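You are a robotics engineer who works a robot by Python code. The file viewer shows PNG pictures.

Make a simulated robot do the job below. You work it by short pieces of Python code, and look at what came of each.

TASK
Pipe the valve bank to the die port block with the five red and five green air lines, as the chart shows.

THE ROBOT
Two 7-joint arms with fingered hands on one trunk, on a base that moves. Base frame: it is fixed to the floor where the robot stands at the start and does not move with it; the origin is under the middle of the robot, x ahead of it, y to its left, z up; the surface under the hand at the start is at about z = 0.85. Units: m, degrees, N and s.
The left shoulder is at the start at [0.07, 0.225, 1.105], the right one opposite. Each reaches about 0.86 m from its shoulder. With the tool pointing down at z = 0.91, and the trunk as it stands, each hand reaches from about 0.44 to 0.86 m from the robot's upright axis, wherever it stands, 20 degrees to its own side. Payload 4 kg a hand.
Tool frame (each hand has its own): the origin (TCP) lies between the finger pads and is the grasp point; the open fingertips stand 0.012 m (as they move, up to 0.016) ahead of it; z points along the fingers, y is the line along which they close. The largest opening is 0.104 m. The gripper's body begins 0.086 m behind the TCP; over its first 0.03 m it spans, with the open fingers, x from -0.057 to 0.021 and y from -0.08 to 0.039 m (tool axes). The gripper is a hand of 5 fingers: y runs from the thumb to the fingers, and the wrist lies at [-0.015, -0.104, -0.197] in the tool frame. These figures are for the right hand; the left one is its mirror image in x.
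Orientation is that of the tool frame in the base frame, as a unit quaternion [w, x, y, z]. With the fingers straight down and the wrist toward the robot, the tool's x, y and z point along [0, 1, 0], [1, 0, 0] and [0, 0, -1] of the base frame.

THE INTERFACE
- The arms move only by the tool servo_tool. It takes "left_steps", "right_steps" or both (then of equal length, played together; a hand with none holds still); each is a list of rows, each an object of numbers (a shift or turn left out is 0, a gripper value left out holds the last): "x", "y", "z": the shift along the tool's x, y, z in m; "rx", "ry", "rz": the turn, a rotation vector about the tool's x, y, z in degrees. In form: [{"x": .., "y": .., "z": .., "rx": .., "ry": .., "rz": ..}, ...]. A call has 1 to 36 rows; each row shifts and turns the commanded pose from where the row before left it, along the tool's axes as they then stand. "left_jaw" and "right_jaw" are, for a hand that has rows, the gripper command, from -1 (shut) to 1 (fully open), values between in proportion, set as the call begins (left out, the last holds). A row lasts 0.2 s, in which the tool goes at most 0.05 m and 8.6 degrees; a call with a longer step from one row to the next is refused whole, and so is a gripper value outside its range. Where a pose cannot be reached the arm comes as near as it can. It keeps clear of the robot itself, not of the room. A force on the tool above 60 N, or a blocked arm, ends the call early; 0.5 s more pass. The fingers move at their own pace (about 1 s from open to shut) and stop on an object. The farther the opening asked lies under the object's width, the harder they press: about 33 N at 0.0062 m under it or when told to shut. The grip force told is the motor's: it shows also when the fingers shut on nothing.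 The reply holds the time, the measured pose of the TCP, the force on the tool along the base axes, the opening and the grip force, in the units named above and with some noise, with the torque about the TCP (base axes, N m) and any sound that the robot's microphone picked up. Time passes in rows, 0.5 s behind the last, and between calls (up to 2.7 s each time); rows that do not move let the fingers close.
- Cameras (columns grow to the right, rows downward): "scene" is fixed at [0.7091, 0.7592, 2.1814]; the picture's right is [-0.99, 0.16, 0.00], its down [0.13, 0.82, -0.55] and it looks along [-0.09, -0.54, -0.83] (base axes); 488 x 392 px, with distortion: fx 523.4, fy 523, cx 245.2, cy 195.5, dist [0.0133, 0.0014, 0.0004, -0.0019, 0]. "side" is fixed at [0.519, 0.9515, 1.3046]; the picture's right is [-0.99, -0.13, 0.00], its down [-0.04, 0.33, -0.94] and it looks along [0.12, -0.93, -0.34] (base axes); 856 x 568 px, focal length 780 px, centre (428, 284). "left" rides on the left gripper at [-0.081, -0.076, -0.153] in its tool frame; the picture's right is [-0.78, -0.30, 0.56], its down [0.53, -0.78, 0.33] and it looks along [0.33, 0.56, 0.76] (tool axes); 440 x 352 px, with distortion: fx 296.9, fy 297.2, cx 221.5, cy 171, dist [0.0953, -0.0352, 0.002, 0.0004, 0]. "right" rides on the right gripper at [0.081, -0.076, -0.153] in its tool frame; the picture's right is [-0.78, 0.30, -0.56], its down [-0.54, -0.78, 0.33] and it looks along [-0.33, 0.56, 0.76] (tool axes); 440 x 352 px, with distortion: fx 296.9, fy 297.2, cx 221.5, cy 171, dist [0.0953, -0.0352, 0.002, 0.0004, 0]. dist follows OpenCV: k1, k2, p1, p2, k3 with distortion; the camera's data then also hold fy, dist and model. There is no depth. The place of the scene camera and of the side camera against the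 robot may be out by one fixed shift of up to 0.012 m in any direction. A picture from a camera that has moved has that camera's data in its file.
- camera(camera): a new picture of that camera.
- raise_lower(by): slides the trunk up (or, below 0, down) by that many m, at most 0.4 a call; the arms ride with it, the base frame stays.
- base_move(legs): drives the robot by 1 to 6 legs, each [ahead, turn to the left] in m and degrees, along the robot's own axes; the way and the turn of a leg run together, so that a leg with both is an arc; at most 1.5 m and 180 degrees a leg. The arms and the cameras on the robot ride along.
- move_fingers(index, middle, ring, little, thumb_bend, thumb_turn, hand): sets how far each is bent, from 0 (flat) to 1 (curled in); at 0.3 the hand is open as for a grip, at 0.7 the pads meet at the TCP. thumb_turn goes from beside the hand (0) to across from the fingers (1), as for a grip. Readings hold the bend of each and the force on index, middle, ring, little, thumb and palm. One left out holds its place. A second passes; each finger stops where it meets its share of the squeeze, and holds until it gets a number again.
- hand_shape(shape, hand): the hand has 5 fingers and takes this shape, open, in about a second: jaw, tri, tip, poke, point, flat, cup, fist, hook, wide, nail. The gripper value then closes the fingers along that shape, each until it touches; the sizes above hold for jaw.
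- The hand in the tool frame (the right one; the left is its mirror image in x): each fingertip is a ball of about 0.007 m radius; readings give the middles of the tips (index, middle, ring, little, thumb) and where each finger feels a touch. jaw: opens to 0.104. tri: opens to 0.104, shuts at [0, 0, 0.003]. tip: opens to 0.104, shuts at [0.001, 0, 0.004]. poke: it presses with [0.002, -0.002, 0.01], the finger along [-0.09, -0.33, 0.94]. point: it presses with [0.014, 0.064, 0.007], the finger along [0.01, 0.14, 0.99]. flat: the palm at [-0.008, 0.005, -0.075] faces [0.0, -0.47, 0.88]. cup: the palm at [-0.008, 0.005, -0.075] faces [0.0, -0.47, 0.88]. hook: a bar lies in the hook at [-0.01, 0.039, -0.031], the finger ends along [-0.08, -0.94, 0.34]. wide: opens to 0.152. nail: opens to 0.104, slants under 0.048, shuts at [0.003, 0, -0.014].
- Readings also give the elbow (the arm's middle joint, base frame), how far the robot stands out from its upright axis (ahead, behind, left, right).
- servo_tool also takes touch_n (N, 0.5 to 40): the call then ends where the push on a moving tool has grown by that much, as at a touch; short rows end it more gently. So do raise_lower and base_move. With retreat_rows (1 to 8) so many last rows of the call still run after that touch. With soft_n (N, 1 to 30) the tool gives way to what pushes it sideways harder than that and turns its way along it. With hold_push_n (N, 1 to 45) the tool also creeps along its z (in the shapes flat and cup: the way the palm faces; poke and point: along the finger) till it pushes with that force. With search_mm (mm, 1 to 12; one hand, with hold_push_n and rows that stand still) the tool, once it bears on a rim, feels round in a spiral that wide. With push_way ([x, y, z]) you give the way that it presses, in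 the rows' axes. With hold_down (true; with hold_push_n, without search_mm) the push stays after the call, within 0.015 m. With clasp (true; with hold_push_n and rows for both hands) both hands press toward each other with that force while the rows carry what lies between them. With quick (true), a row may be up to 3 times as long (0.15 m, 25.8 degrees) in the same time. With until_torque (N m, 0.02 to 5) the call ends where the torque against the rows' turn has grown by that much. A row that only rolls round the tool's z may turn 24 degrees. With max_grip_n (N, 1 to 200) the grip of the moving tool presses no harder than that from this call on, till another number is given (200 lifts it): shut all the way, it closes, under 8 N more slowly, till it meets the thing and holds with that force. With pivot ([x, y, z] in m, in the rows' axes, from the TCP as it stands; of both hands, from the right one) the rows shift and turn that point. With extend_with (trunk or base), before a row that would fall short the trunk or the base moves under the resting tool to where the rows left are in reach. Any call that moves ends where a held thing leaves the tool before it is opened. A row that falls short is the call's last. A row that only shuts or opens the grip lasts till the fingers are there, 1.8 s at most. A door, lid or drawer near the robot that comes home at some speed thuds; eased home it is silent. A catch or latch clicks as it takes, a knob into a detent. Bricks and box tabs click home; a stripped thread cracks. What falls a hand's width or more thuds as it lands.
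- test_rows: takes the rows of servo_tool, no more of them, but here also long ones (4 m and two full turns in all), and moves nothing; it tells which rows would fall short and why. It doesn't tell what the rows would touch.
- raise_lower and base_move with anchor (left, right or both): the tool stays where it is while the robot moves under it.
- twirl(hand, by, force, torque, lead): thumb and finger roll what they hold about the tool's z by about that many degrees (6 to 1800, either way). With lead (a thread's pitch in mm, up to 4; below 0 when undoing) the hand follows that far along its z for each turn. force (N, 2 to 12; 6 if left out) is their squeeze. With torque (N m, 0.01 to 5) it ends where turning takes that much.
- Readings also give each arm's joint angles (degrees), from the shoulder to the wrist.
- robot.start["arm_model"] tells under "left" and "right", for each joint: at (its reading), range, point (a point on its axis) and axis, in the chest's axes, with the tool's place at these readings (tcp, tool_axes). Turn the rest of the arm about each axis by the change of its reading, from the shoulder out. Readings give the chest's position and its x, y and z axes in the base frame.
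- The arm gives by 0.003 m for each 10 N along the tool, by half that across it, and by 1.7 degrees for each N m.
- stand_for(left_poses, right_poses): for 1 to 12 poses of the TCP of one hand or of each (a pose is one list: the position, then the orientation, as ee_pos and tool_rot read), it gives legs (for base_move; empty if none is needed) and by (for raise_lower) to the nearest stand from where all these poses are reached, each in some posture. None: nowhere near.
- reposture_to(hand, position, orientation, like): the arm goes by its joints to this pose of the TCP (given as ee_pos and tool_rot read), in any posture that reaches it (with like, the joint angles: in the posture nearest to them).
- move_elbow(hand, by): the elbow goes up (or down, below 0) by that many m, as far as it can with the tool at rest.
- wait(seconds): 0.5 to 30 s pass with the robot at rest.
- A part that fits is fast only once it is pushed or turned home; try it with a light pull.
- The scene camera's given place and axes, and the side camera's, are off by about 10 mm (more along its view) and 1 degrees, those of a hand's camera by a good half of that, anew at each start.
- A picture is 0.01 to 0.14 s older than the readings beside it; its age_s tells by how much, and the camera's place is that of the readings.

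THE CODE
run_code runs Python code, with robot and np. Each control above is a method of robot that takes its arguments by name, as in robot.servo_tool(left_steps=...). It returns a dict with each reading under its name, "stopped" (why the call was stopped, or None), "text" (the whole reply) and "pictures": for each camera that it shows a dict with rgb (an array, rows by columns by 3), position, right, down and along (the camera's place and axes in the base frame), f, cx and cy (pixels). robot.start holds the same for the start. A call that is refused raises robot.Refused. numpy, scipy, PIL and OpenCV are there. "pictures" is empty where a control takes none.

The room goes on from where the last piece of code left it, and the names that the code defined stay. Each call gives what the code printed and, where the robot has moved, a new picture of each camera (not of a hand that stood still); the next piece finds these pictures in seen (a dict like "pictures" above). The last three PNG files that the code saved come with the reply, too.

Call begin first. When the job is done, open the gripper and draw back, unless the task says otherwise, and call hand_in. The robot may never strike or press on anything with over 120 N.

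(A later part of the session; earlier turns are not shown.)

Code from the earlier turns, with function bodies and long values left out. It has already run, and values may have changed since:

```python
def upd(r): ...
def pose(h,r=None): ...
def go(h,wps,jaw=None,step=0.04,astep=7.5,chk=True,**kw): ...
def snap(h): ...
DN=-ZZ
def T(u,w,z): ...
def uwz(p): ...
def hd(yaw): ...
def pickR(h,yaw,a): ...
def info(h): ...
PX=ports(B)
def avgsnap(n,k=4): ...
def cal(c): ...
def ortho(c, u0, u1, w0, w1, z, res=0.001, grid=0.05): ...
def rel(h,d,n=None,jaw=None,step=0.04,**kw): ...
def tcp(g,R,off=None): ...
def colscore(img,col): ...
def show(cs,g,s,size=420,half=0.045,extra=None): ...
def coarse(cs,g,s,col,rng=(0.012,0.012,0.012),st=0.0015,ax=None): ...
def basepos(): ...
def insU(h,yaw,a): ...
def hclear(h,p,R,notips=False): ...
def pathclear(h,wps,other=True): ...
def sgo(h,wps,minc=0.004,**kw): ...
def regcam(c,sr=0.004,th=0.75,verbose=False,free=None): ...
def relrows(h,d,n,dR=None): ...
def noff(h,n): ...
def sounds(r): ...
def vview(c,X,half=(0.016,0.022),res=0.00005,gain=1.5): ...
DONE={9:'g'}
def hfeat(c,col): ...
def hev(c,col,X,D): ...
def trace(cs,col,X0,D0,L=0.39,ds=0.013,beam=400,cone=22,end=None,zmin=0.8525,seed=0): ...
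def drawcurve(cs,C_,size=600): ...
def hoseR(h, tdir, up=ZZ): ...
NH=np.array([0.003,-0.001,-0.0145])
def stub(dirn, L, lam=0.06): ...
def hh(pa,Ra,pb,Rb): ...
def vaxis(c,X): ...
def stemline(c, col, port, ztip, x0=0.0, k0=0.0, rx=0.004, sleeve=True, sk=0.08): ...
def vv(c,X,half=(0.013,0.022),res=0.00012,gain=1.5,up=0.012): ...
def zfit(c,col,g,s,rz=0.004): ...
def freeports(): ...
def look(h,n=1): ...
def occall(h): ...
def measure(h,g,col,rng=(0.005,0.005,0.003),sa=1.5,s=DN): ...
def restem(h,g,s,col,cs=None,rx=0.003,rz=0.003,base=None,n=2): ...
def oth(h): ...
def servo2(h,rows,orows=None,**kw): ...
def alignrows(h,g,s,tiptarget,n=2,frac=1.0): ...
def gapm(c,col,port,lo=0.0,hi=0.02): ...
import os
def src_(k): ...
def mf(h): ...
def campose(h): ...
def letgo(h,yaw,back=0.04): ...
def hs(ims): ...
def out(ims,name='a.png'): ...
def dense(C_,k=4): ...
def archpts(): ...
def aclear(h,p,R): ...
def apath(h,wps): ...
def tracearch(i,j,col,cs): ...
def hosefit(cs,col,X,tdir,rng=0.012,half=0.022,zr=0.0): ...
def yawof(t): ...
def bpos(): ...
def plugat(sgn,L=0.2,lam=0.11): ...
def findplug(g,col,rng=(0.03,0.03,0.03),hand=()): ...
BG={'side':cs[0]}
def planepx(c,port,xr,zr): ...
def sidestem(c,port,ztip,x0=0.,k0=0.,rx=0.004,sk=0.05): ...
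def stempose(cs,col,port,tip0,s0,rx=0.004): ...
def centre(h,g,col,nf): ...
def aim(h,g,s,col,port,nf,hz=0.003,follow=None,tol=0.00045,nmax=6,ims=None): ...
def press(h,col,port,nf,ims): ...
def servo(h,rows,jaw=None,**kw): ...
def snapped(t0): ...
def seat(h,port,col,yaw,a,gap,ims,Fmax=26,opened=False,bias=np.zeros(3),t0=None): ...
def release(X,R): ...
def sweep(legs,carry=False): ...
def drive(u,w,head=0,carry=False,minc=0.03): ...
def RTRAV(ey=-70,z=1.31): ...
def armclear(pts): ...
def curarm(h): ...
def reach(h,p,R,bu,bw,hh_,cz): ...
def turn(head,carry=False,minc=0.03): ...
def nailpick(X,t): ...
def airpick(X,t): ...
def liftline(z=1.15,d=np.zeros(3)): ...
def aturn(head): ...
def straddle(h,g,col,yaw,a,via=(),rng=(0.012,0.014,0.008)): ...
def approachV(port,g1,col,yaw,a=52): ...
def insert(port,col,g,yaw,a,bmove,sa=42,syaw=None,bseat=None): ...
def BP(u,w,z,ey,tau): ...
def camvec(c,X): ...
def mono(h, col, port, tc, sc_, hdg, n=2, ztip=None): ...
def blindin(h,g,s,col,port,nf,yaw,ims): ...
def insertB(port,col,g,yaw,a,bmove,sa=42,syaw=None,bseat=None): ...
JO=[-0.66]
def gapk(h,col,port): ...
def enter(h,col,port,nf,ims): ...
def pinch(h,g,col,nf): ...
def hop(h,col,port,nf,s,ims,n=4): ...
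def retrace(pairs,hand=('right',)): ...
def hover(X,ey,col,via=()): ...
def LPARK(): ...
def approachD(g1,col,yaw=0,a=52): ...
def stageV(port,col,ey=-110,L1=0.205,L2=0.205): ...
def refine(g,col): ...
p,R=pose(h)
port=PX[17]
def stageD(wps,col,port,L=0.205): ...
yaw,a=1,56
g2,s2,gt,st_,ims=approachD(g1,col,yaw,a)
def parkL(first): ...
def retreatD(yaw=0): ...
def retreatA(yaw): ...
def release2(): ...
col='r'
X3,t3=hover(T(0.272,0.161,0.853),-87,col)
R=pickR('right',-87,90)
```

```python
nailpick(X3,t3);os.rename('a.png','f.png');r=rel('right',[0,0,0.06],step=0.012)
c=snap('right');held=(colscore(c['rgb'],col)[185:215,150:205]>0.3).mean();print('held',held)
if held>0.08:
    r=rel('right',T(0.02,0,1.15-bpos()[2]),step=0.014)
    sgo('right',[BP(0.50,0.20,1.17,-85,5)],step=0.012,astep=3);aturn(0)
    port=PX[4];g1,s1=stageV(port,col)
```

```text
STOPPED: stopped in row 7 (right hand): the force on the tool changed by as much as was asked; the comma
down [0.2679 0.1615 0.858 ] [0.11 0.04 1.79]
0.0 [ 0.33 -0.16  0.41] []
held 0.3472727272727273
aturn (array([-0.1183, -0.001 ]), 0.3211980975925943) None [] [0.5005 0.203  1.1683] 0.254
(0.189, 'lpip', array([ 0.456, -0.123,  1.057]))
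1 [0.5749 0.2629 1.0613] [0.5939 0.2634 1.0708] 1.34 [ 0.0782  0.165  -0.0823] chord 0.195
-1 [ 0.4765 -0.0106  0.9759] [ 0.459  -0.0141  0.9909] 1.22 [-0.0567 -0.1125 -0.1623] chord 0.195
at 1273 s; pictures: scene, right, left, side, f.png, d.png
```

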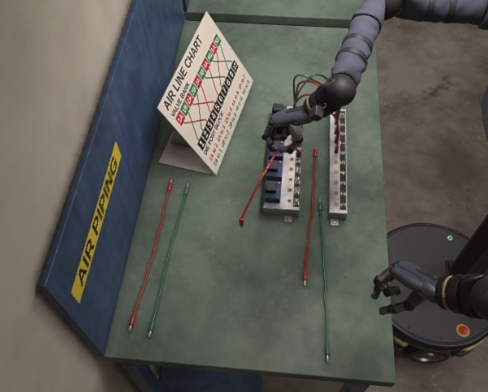

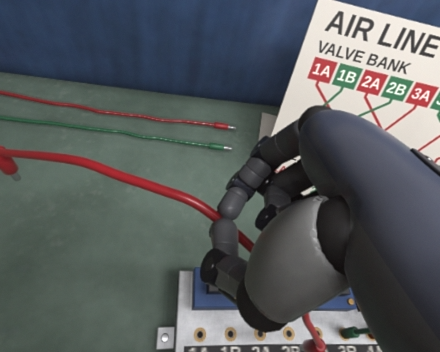

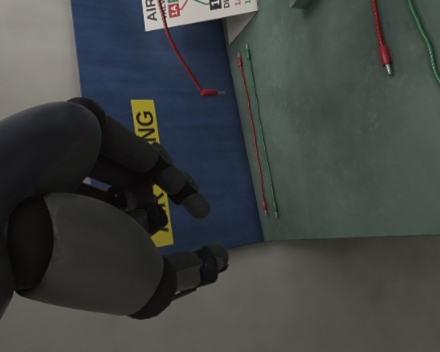

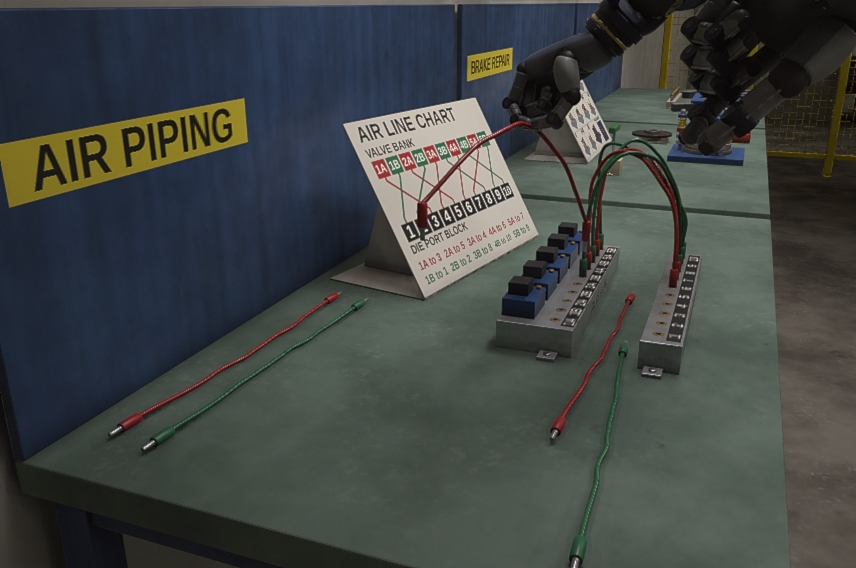

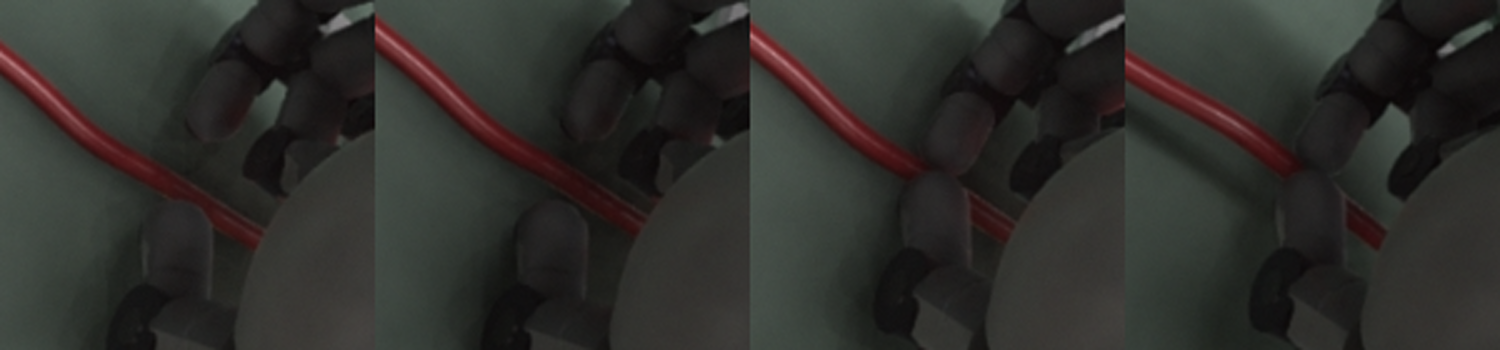

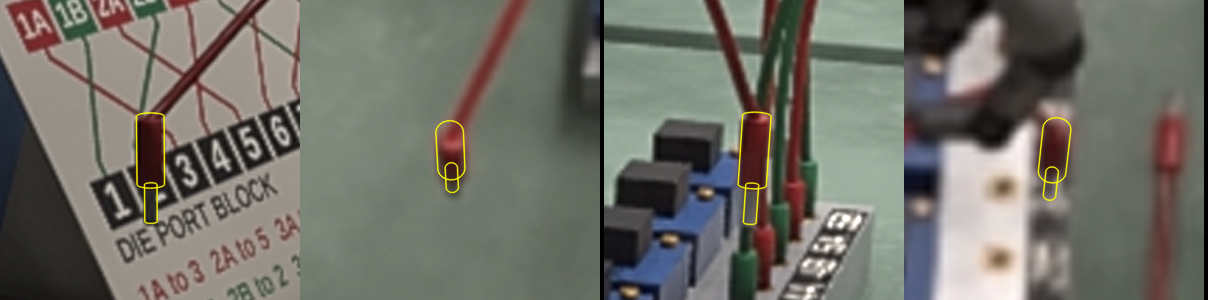

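```python
yaw,a=-24,51
g2,s2,gt,st_,ims=approachV(port,g1,col,yaw,a);out(ims,'c.png')
ok,gap=insert(port,col,g2,yaw,a,lambda e:e+T(-0.003,-0.012,-0.008),syaw=-27)
```

```text
arch clearance (0.013, 'lpip', array([ 0.473, -0.108,  1.   ]))
  t 1281.4 sleeve [ 0.4787 -0.0658  0.9396] [-0.0393  0.012 ] tool [0.0189 0.0215 0.0423] 0.38 [126, 50] 1.08
  restem [ 0.4784 -0.0653  0.9401] [(-0.35, 0.02, 3.359), (-0.4, 0.01, 0.052)]
  t 1283.7 sleeve [ 0.4781 -0.065   0.9401] [0.0031 0.0226] n,y,s: -0.0002 -0.0008 0.0010 [(0.5, -0.02, 3.408), (-0.0, -0.01, 0.059)]
  pinched t 1285.8 [5.2, 0.0, 0.0, 0.0, 5.4, 0.0] 0.0054 noff -0.0005 [ 0.4783 -0.067   0.9405] [0.0031 0.0226] [(-0.7, -0.02, 2.189), (0.0, -0.0, 0.058)] goff -0.0006
  t 1287.0 tip [-1.05  0.21  1.81] s [0.008 0.056] noff 0.0007 [(-0.65, -0.04, 2.773), (-1.0, -0.02, 0.038)]
  t 1290.0 tip [-0.79 -2.36  2.44] s [-0.007 -0.045] noff 0.0007 [(-2.15, 0.04, 2.646), (-1.2, 0.01, 0.045)]
  t 1291.0 tip [ 0.5  -0.61  2.23] s [-0.005 -0.034] noff 0.0005 [(-0.01, 0.03, 2.582), (0.38, 0.01, 0.038)]
  t 1291.7 tip [0.31 1.18 1.89] s [-0.005 -0.034] noff 0.0001 [(1.0, 0.03, 2.54), (0.51, 0.01, 0.036)]
  clear (0.0243, 'die', 'cam') (0.012, 'rpip', array([ 0.476, -0.109,  0.965]))
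STOPPED: stopped in row 7 (left hand): the force on the tool changed by as much as was asked; the comman
  enter t 1293.6 gap 0.0113 est 0.0121 [-0.7 -0.9  0.3] 0.0005
  press 1295.8 gap 0.0109 [-0.23 -0.39  3.59] [13.3, 0.0, 0.0, 0.0, 12.6, 0.1] 0.0003 []
  press 1296.6 gap 0.0073 [-0.36 -1.01  5.41] [13.8, 0.1, 0.0, 0.0, 12.4, 0.0] 0.0003 []
  press 1298.1 gap 0.0049 [-0.31 -0.54  7.67] [14.1, 0.0, 0.0, 0.1, 12.8, 0.0] 0.0004 []
  shoulder err [-0.3 -0.1 -0.2] shut [2.6, 0.1, 0.0, 0.1, 1.7, 0.0] 0.0001 [0.33 0.68 1.13] noff -0.0002
   1304.5 [-0.4 -0.9 37.5] gap 0.0067 [1.  1.8 7.6] [3.2, 0.1, 0.1, 0.1, 3.5, 0.0] 0.0001 []
   1305.4 [-0.1 -0.3 35.5] gap 0.0053 [ 0.5  2.  12.9] [4.6, 0.1, 0.0, 0.0, 4.0, 0.0] 0.0001 []
   1307.0 [ 0.1  0.  34.6] gap 0.0044 [ 0.3  1.8 15.9] [5.6, 0.1, 0.1, 0.0, 4.5, 0.1] 0.0002 []
   1308.0 [ 0.3  0.5 30.8] gap 0.0004 [ 0.   3.4 15.6] [5.5, 0.0, 0.0, 0.0, 3.1, 0.1] 0.0002 ['heard: snap']
  seat True gap -0.0010
at 1311 s; pictures: scene, right, left, side, c.png, b.png, a.png
```

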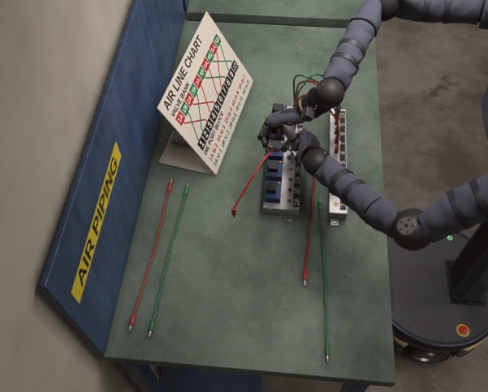

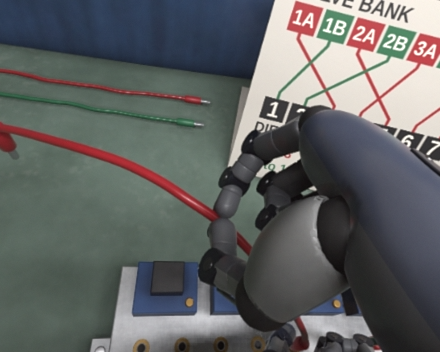

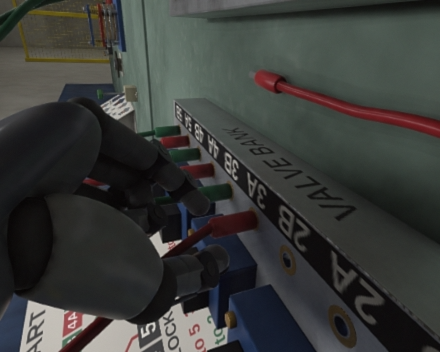

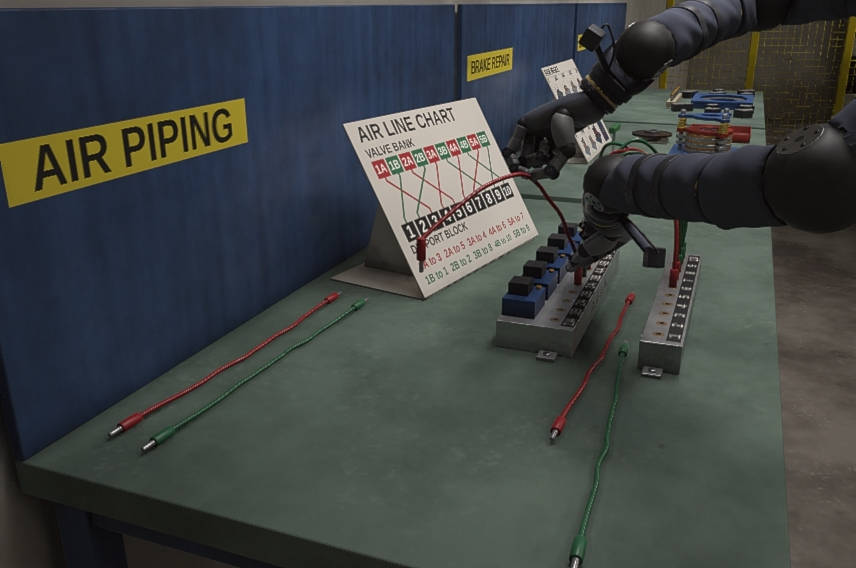

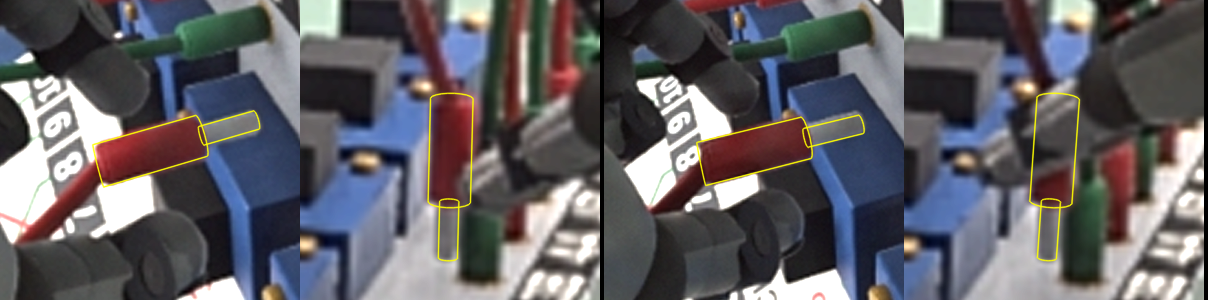

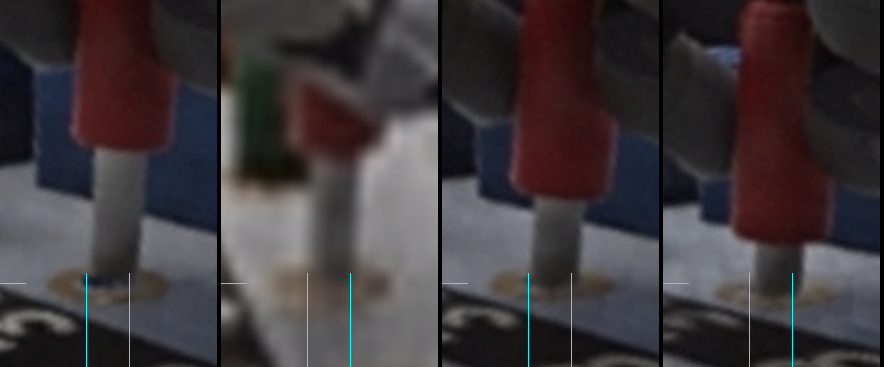

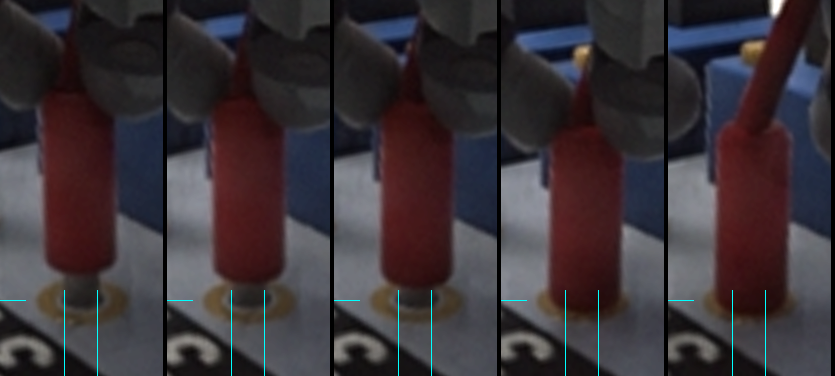

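```python
DONE[4]='r';retreatA(-27);BG['side']=cal(avgsnap('side',4));port=PX[13];print(uwz(bpos()),uwz(port))
g1=stageD([BP(0.495,-0.015,1.087,-60,20),BP(0.472,-0.035,1.085,-15,8),BP(0.472,-0.035,1.085,0,-8)],col,port)
```

```text
park (0.037, 'itip', array([ 0.476, -0.07 ,  0.918]))
[0.5302 0.0343 1.0757] [ 0.3413 -0.0322  0.8903]
(0.058, 'tip_', array([ 0.456, -0.123,  1.057]))
B [ 0.4716 -0.0336  1.086 ] [-0.11  0.09  0.  ] [ 0.3256 -0.0334  0.9378] [ 0.3241 -0.0199  0.9378] 1.01 rel port [-0.0172  0.0123  0.0475] chord 0.200
at 1329 s; pictures: scene, right, left, side, d.png
```

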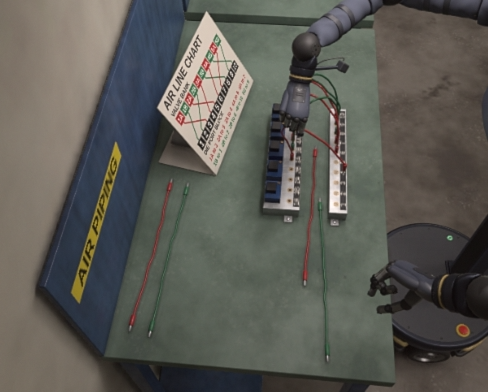

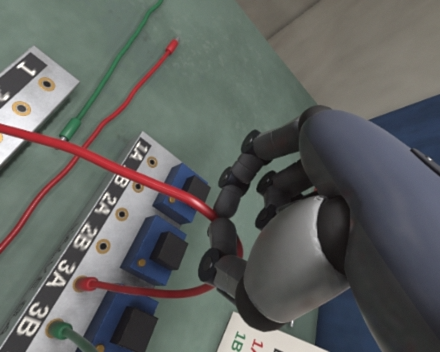

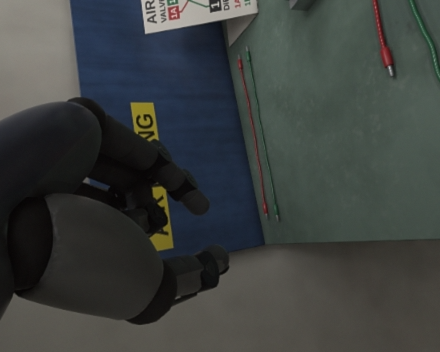

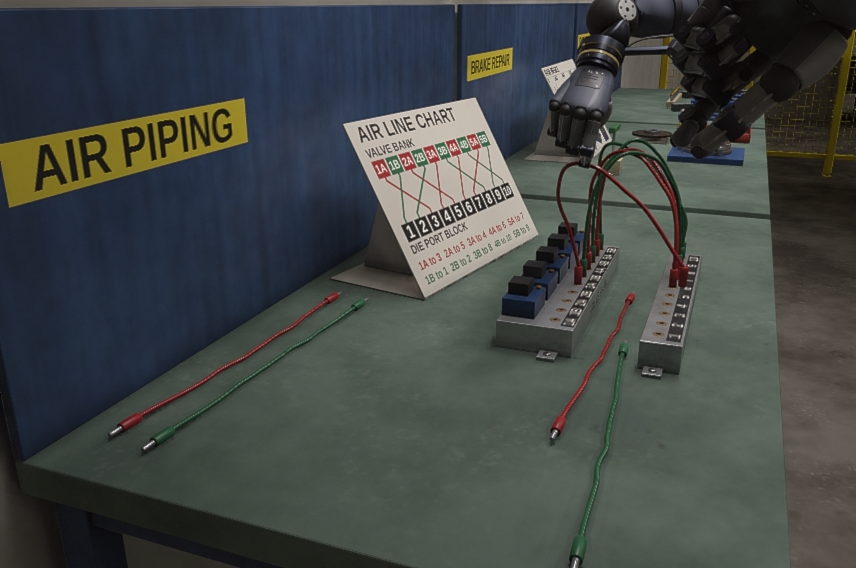

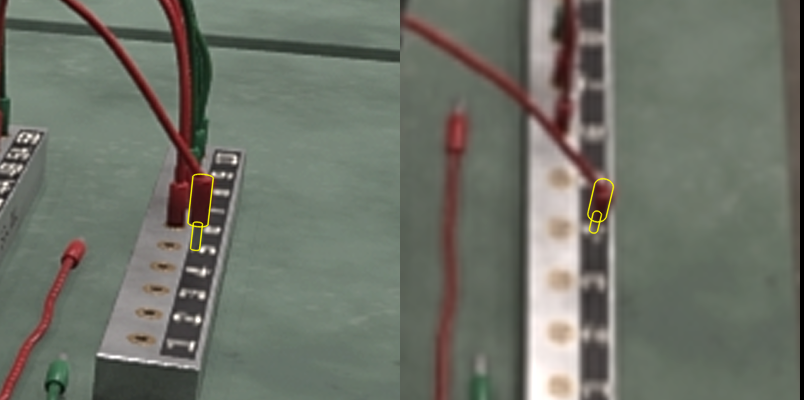

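```python
yaw,a=0,52
g2,s2,gt,st_,ims=approachD(g1,col,yaw,a);out(ims,'c.png');info('left')
ok,gap=insert(port,col,g2,yaw,a,lambda e:T(-0.008,-0.008,-0.018),bseat=T(-0.010,0,0.002))
```

```text
arch clearance (0.06, 'rpip', array([ 0.345, -0.116,  0.966]))
  t 1335.0 sleeve [ 0.3238 -0.0171  0.9384] [0.0082 0.0006] tool [0.0166 0.0152 0.0395] 0.37 [122, 59] 0.9
  restem [ 0.3237 -0.017   0.9384] [(0.0, 0.0, 3.981), (-0.1, 0.0, 0.04)]
  t 1337.1 sleeve [ 0.3236 -0.0168  0.9386] [-0. -0.] n,y,s: -0.0005 -0.0004 0.0014 [(0.15, 0.0, 4.076), (-0.1, 0.0, 0.041)]
left uwz [ 0.3211 -0.0173  0.9418] q [28.1, 32.0, -76.4, 115.0, -9.3, -42.6, -12.5] elb [0.0862 0.385  1.0878] F [-0.4, 0.4, -0.2] w 0.0252 ff [0.0, 0.0, 0.1, 0.0, 0.0, 0.0] chest [-0.1214  0.0004  1.342 ]
  pinched t 1339.2 [4.0, 0.0, 0.0, 0.1, 4.0, 0.1] 0.0107 noff 0.0002 [ 0.3228 -0.0171  0.9384] [0.0328 0.0167] [(0.25, -0.03, 3.338), (0.2, -0.03, 0.038)] goff -0.0011
  t 1340.6 tip [ 1.07 -1.15  2.79] s [0.034 0.037] noff -0.0003 [(-0.6, -0.05, 3.61), (1.0, -0.04, 0.056)]
  t 1341.1 tip [-0.42  0.38  1.48] s [0.034 0.046] noff 0.0004 [(0.17, -0.06, 3.747), (-0.4, -0.04, 0.038)]
  clear (0.0248, 'die', 'ipip') (0.04, 'ipip', array([ 0.343, -0.111,  0.931]))
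STOPPED: stopped in row 8 (left hand): the force on the tool changed by as much as was asked; the comman
  enter t 1343.2 gap 0.0111 est 0.0104 [-0.4  0.1  1.7] 0.0007
  press 1344.6 gap 0.0100 [ 0.54 -0.21  5.72] [10.7, 0.1, 0.0, 0.0, 11.4, 0.1] -0.0006 []
  press 1345.4 gap 0.0067 [ 1.1  -0.35  5.99] [11.9, 0.0, 0.1, 0.0, 12.4, 0.0] -0.0005 []
  shoulder err [ 0.2  0.6 -0.3] shut [1.9, 0.0, 0.0, 0.0, 1.3, 0.0] 0.0 [-0.27  0.33  1.03] noff -0.0
   1353.7 [ 0.  -0.9 38.5] gap 0.0054 [0.3 0.1 7.6] [3.2, 0.1, 0.0, 0.0, 2.7, 0.1] 0.0 []
   1354.5 [ 0.8 -1.4 36.4] gap 0.0047 [-0.2  1.2 13.8] [4.7, 0.0, 0.0, 0.0, 5.4, 0.0] 0.0 []
   1355.1 [ 0.1 -1.  32.1] gap 0.0005 [ 0.2  1.8 11.8] [4.8, 0.0, 0.1, 0.0, 4.2, 0.0] 0.0 ['heard: snap']
  seat True gap -0.0006
at 1358 s; pictures: scene, right, left, side, c.png, b.png, a.png
```

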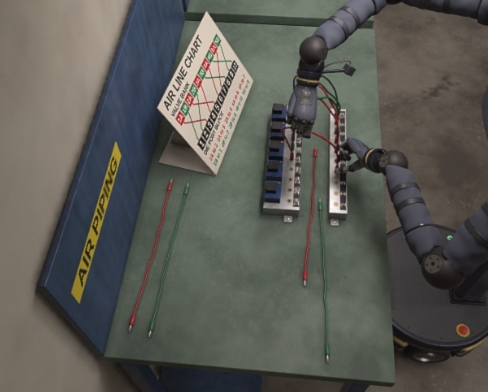

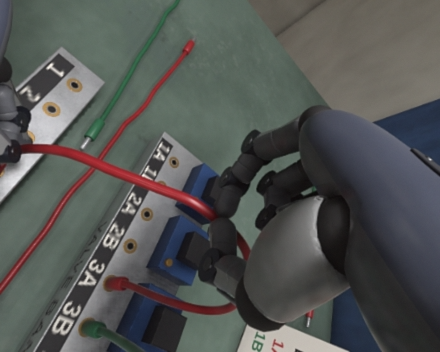

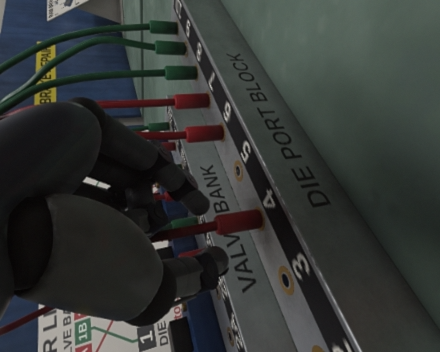

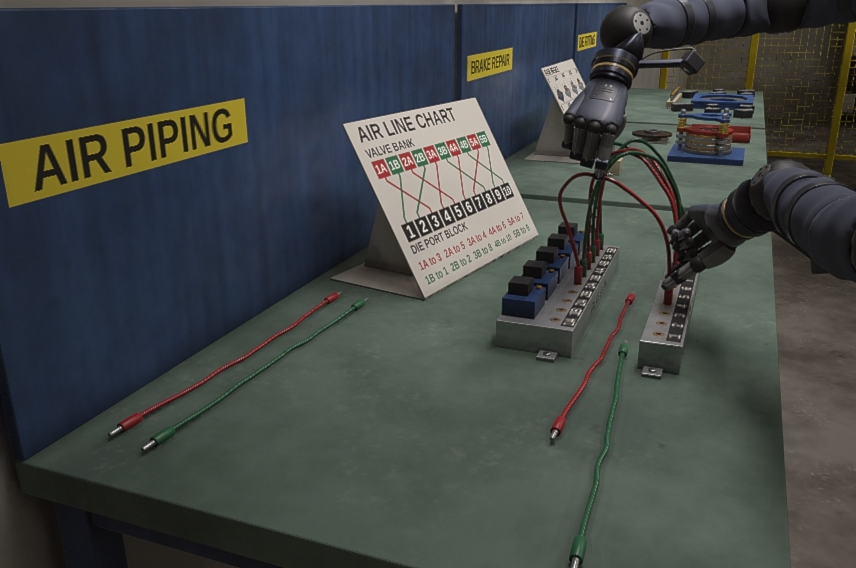

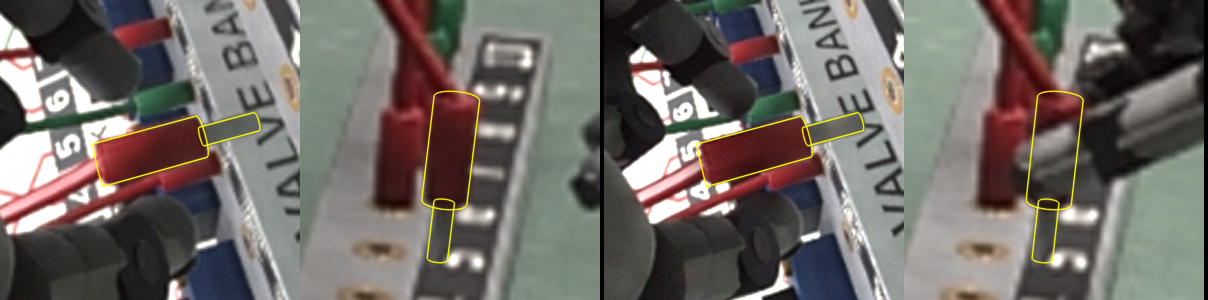

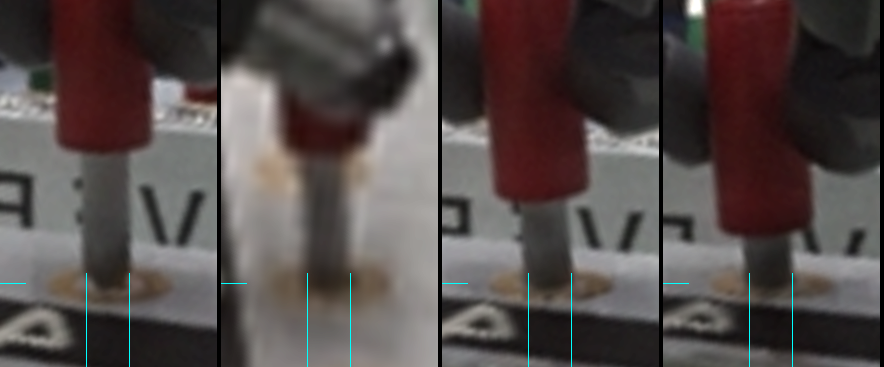

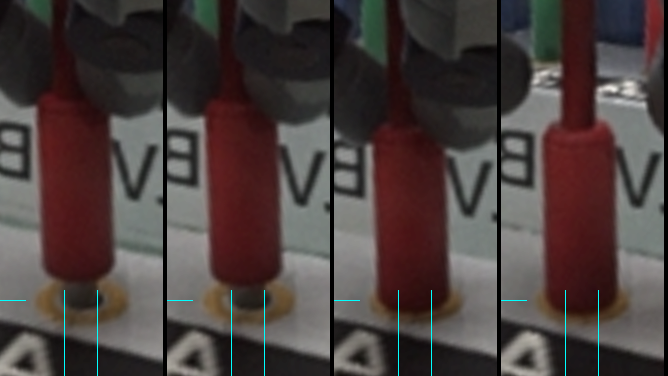

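```python
DONE[13]='r';retreatD()
R=pickR('right',-10,90);X=T(0.425,-0.068,1.070);print(aclear('right',tcp(X,R,NH),R))
release(X,R);upd(robot.wait(seconds=1));retrace([(4,13,'r')]);os.rename('a.png','f.png')
sgo('right',[RTRAV(-60,1.25)]);sc=cal(avgsnap('scene'));out([ortho(sc,0.28,0.92,-0.2,0.56,0.853,res=0.0007)],'d.png')
drive(-0.12,0.13,28)
```

```text
park (0.033, 'itip', array([ 0.341, -0.032,  0.918]))
(0.026, 'tmcp', array([ 0.428, -0.136,  1.079]))
B force [0.  0.2 1.6]
[ 0.2 -0.1  0.3] []
4 13 2.98 apex [ 0.427 -0.065  1.079]
sweep (0.115, 'arch')
base [[0.0, -89.69], [-0.13, 0.0], [0.0, 117.27]] (array([-0.1203,  0.1296]), 25.021198097592595) None []
at 1382 s; pictures: scene, right, left, side, f.png, d.png
```

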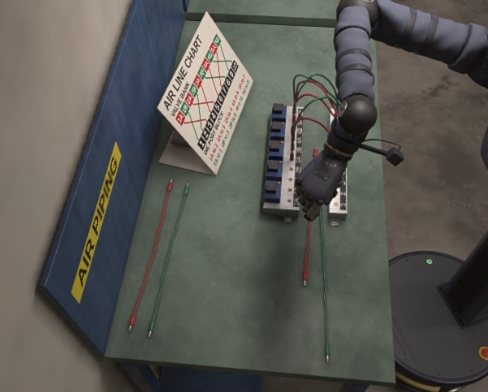

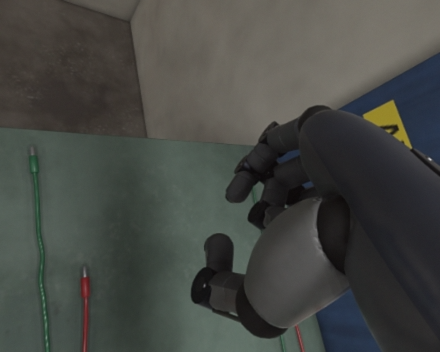

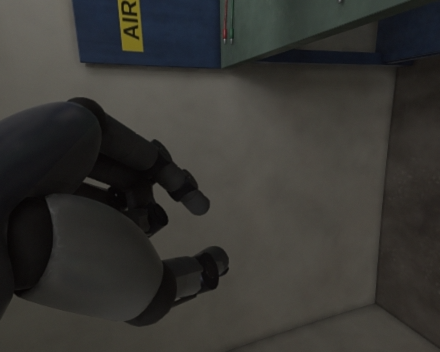

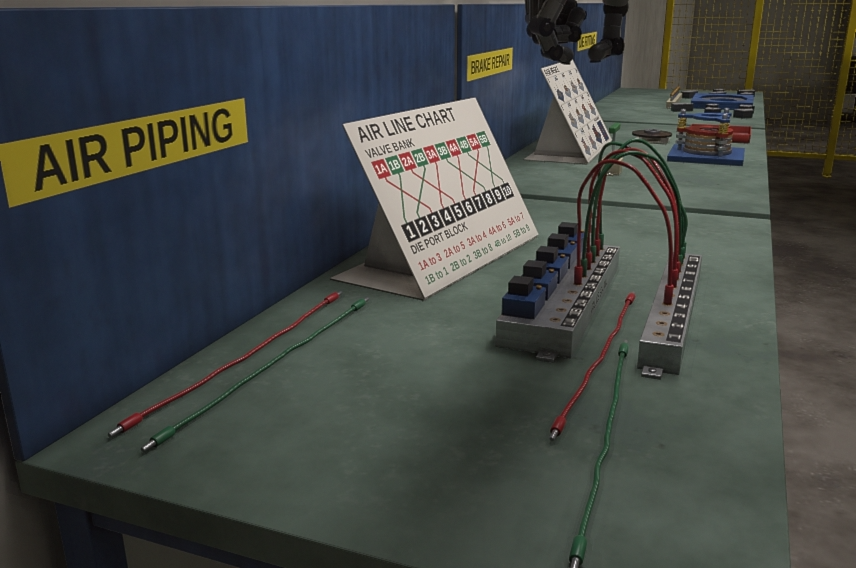

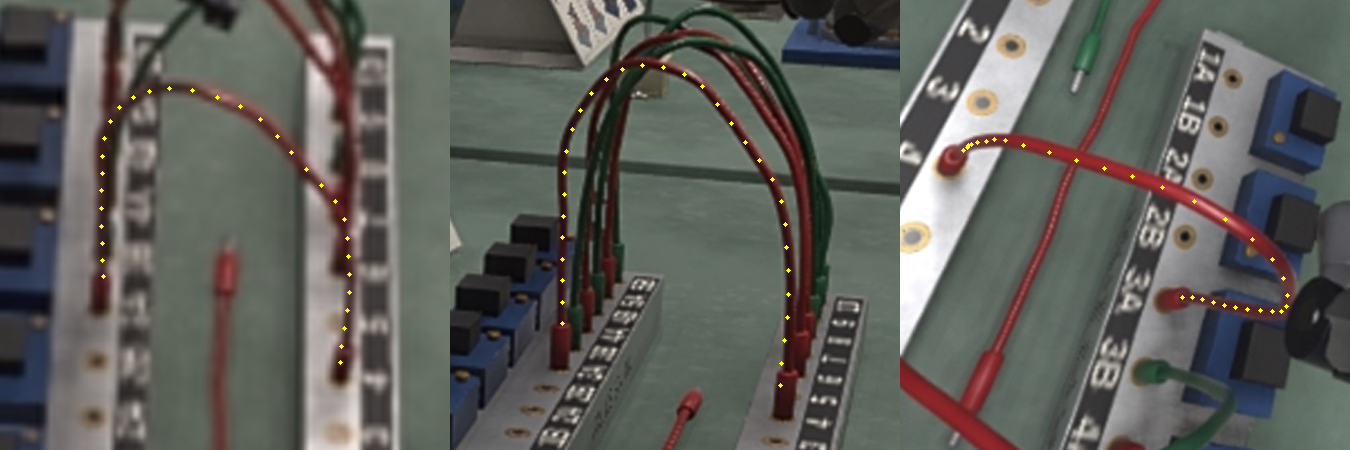

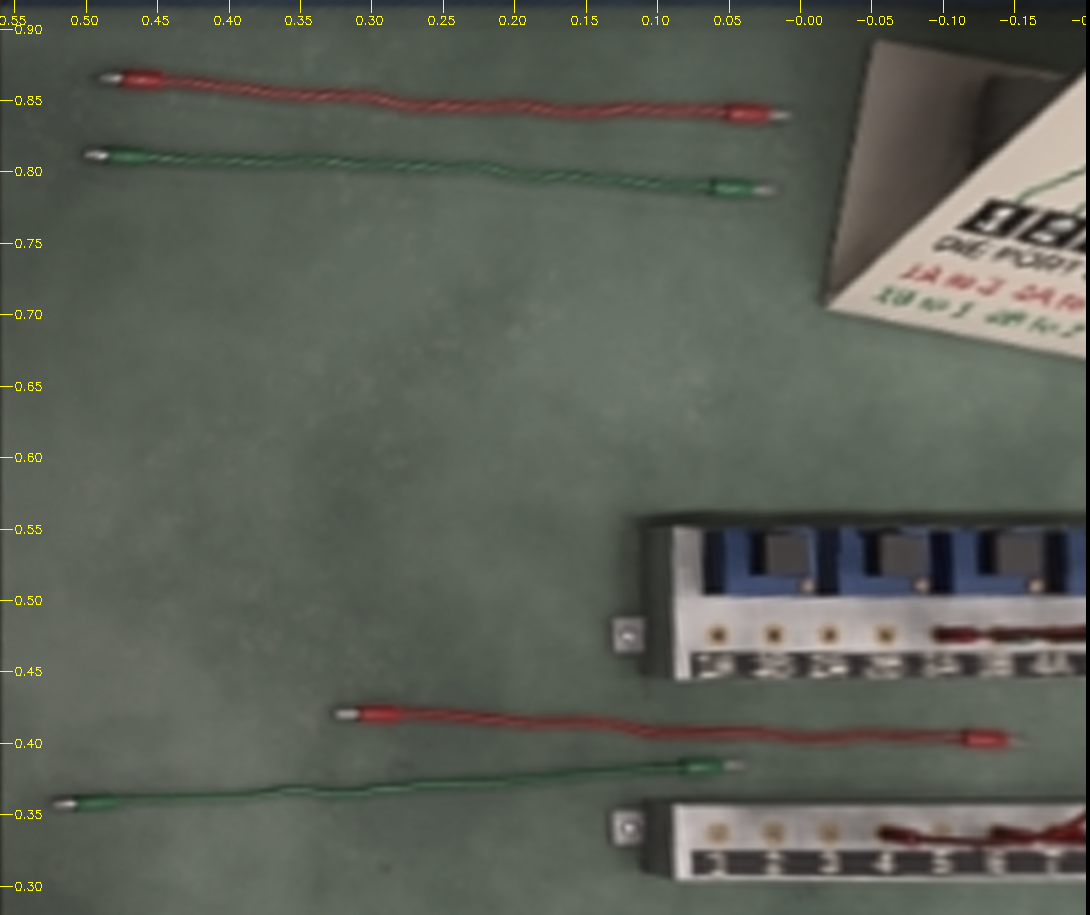

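```python
col='g';X3,t3=hover(T(0.370,0.266,0.853),-86,col);os.rename('a.png','e.png')
assert abs(uwz(X3)[0]-0.370)<0.006 and X3[2]<0.8575
nailpick(X3,t3);os.rename('a.png','f.png');r=rel('right',[0,0,0.06],step=0.012)
```

```text
(0.242, 'palm2', array([ 0.345, -0.031,  0.937]))
arm clearance 0.12
both [0.3709 0.2661 0.8505] -86.0 0.39 | flat [0.37  0.266 0.853] -86.0 0.46
STOPPED: stopped in row 7 (right hand): the force on the tool changed by as much as was asked; the comma
down [0.3703 0.2667 0.858 ] [-0.26 -0.35  1.82]
0.0001 [-0.02  0.07 -0.17] []
at 1399 s; pictures: scene, right, side, e.png, f.png
```

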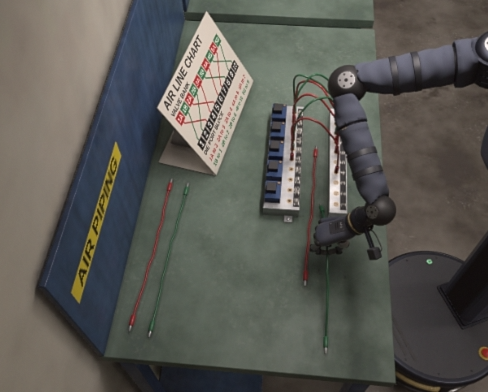

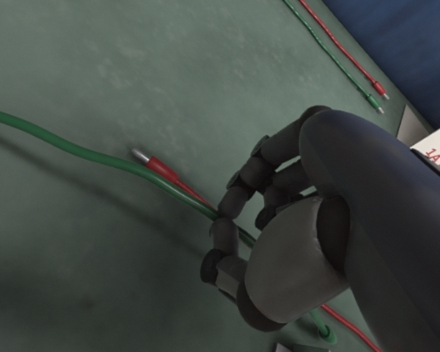

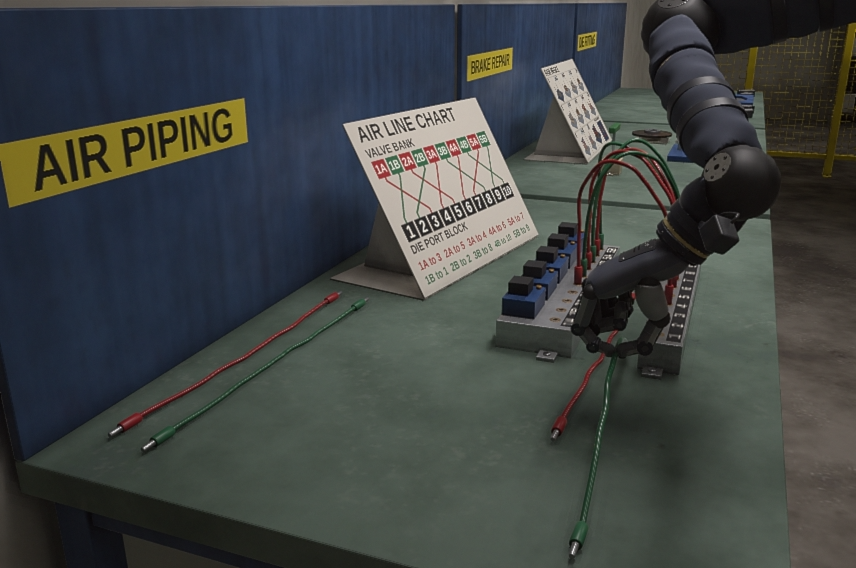

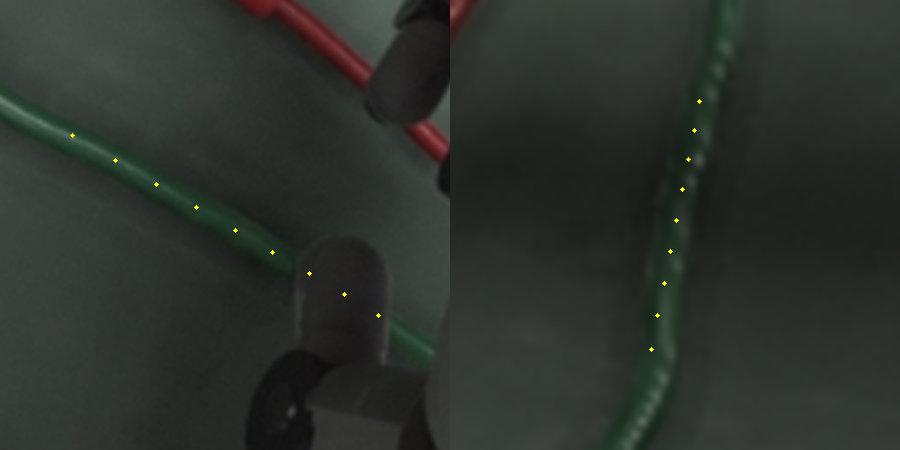

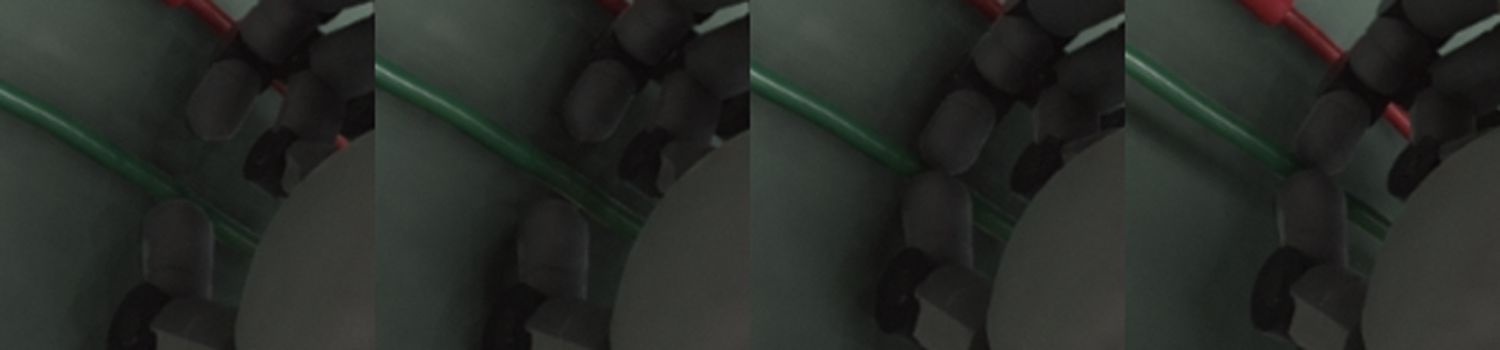

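```python
r=rel('right',T(0.01,0,1.15-bpos()[2]),step=0.014)
sgo('right',[BP(0.51,0.25,1.17,-85,5)],step=0.012,astep=3);aturn(0)
port=PX[3];g1,s1=stageV(port,col,L1=0.193,L2=0.217);g1,im0=refine(g1,col);out([im0],'e.png')
```

```text
aturn (array([-0.1204,  0.1313]), -0.6788019024074057) None [] [0.511  0.2425 1.1719] 0.25
(0.164, 'lmcp', array([ 0.44 , -0.069,  1.079]))
1 [0.5744 0.3034 1.0358] [0.5869 0.3059 1.0383] 0.9 [ 0.0734  0.1705 -0.1033] chord 0.206
-1 [0.4748 0.0285 0.9768] [ 0.4708 -0.0105  0.9918] 0.49 [-0.0427 -0.146  -0.1498] chord 0.204
refined [ 0.4728 -0.0205  0.9878] 0.5
at 1419 s; pictures: scene, right, left, side, d.png, e.png
```

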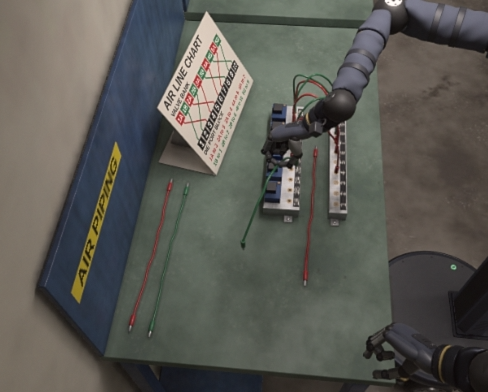

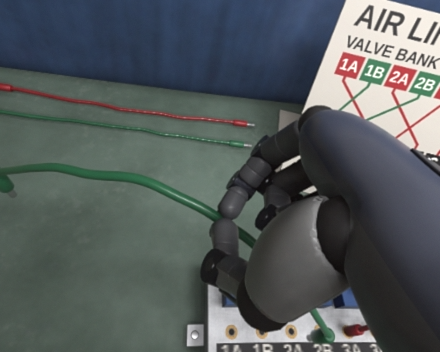

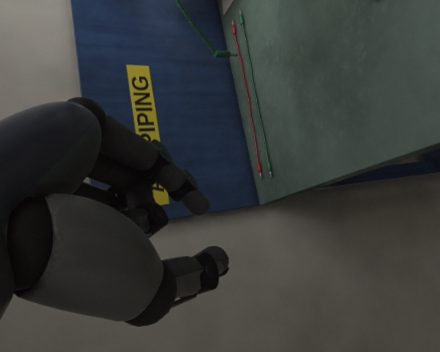

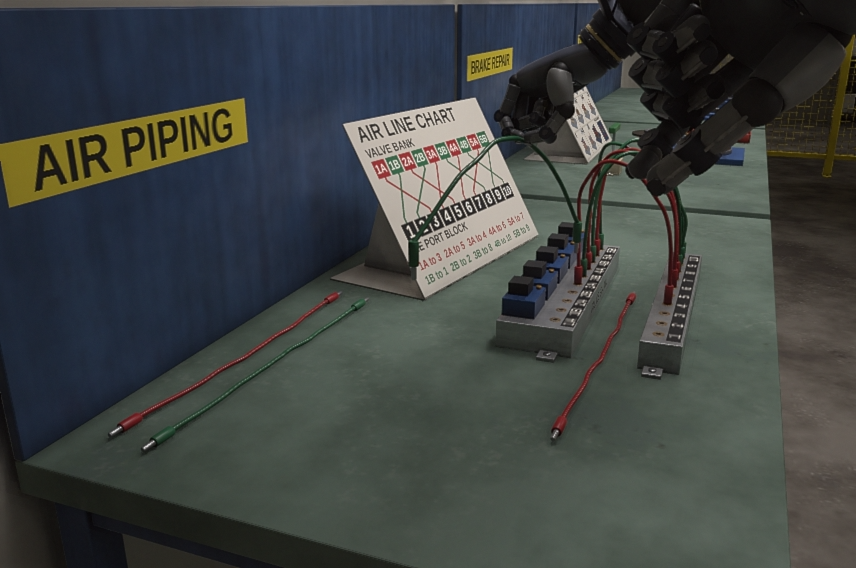

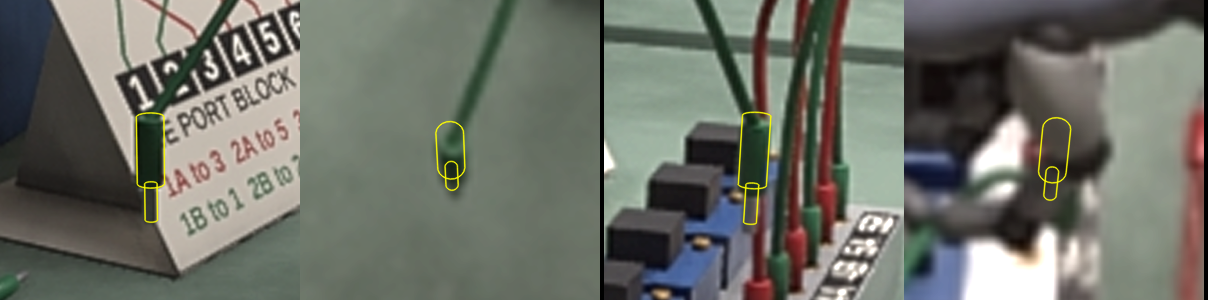

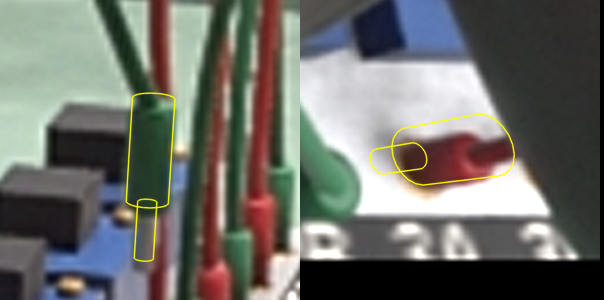

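```python
def refine(g,col,rng=(0.014,0.03,0.016)):
    cs=[cal(avgsnap('side',2)),regcam(cal(snap('right')),free=freeports())];g1,s1=coarse(cs,g,DN,col,rng,st=0.002);g1,s1=coarse(cs,g1,DN,col,(0.003,0.003,0.003),st=0.001);print('refined',uwz(g1),round(s1,2),uwz(g1-bpos()));return g1,show(cs,g1,DN,300,0.04)
g1,im0=refine(T(0.466,0.02,0.99),col);out([im0],'e.png')
```

```text
refined [0.465 0.021 0.999] 0.72 [-0.0485 -0.1144 -0.1426]
at 1419 s; pictures: e.png
```

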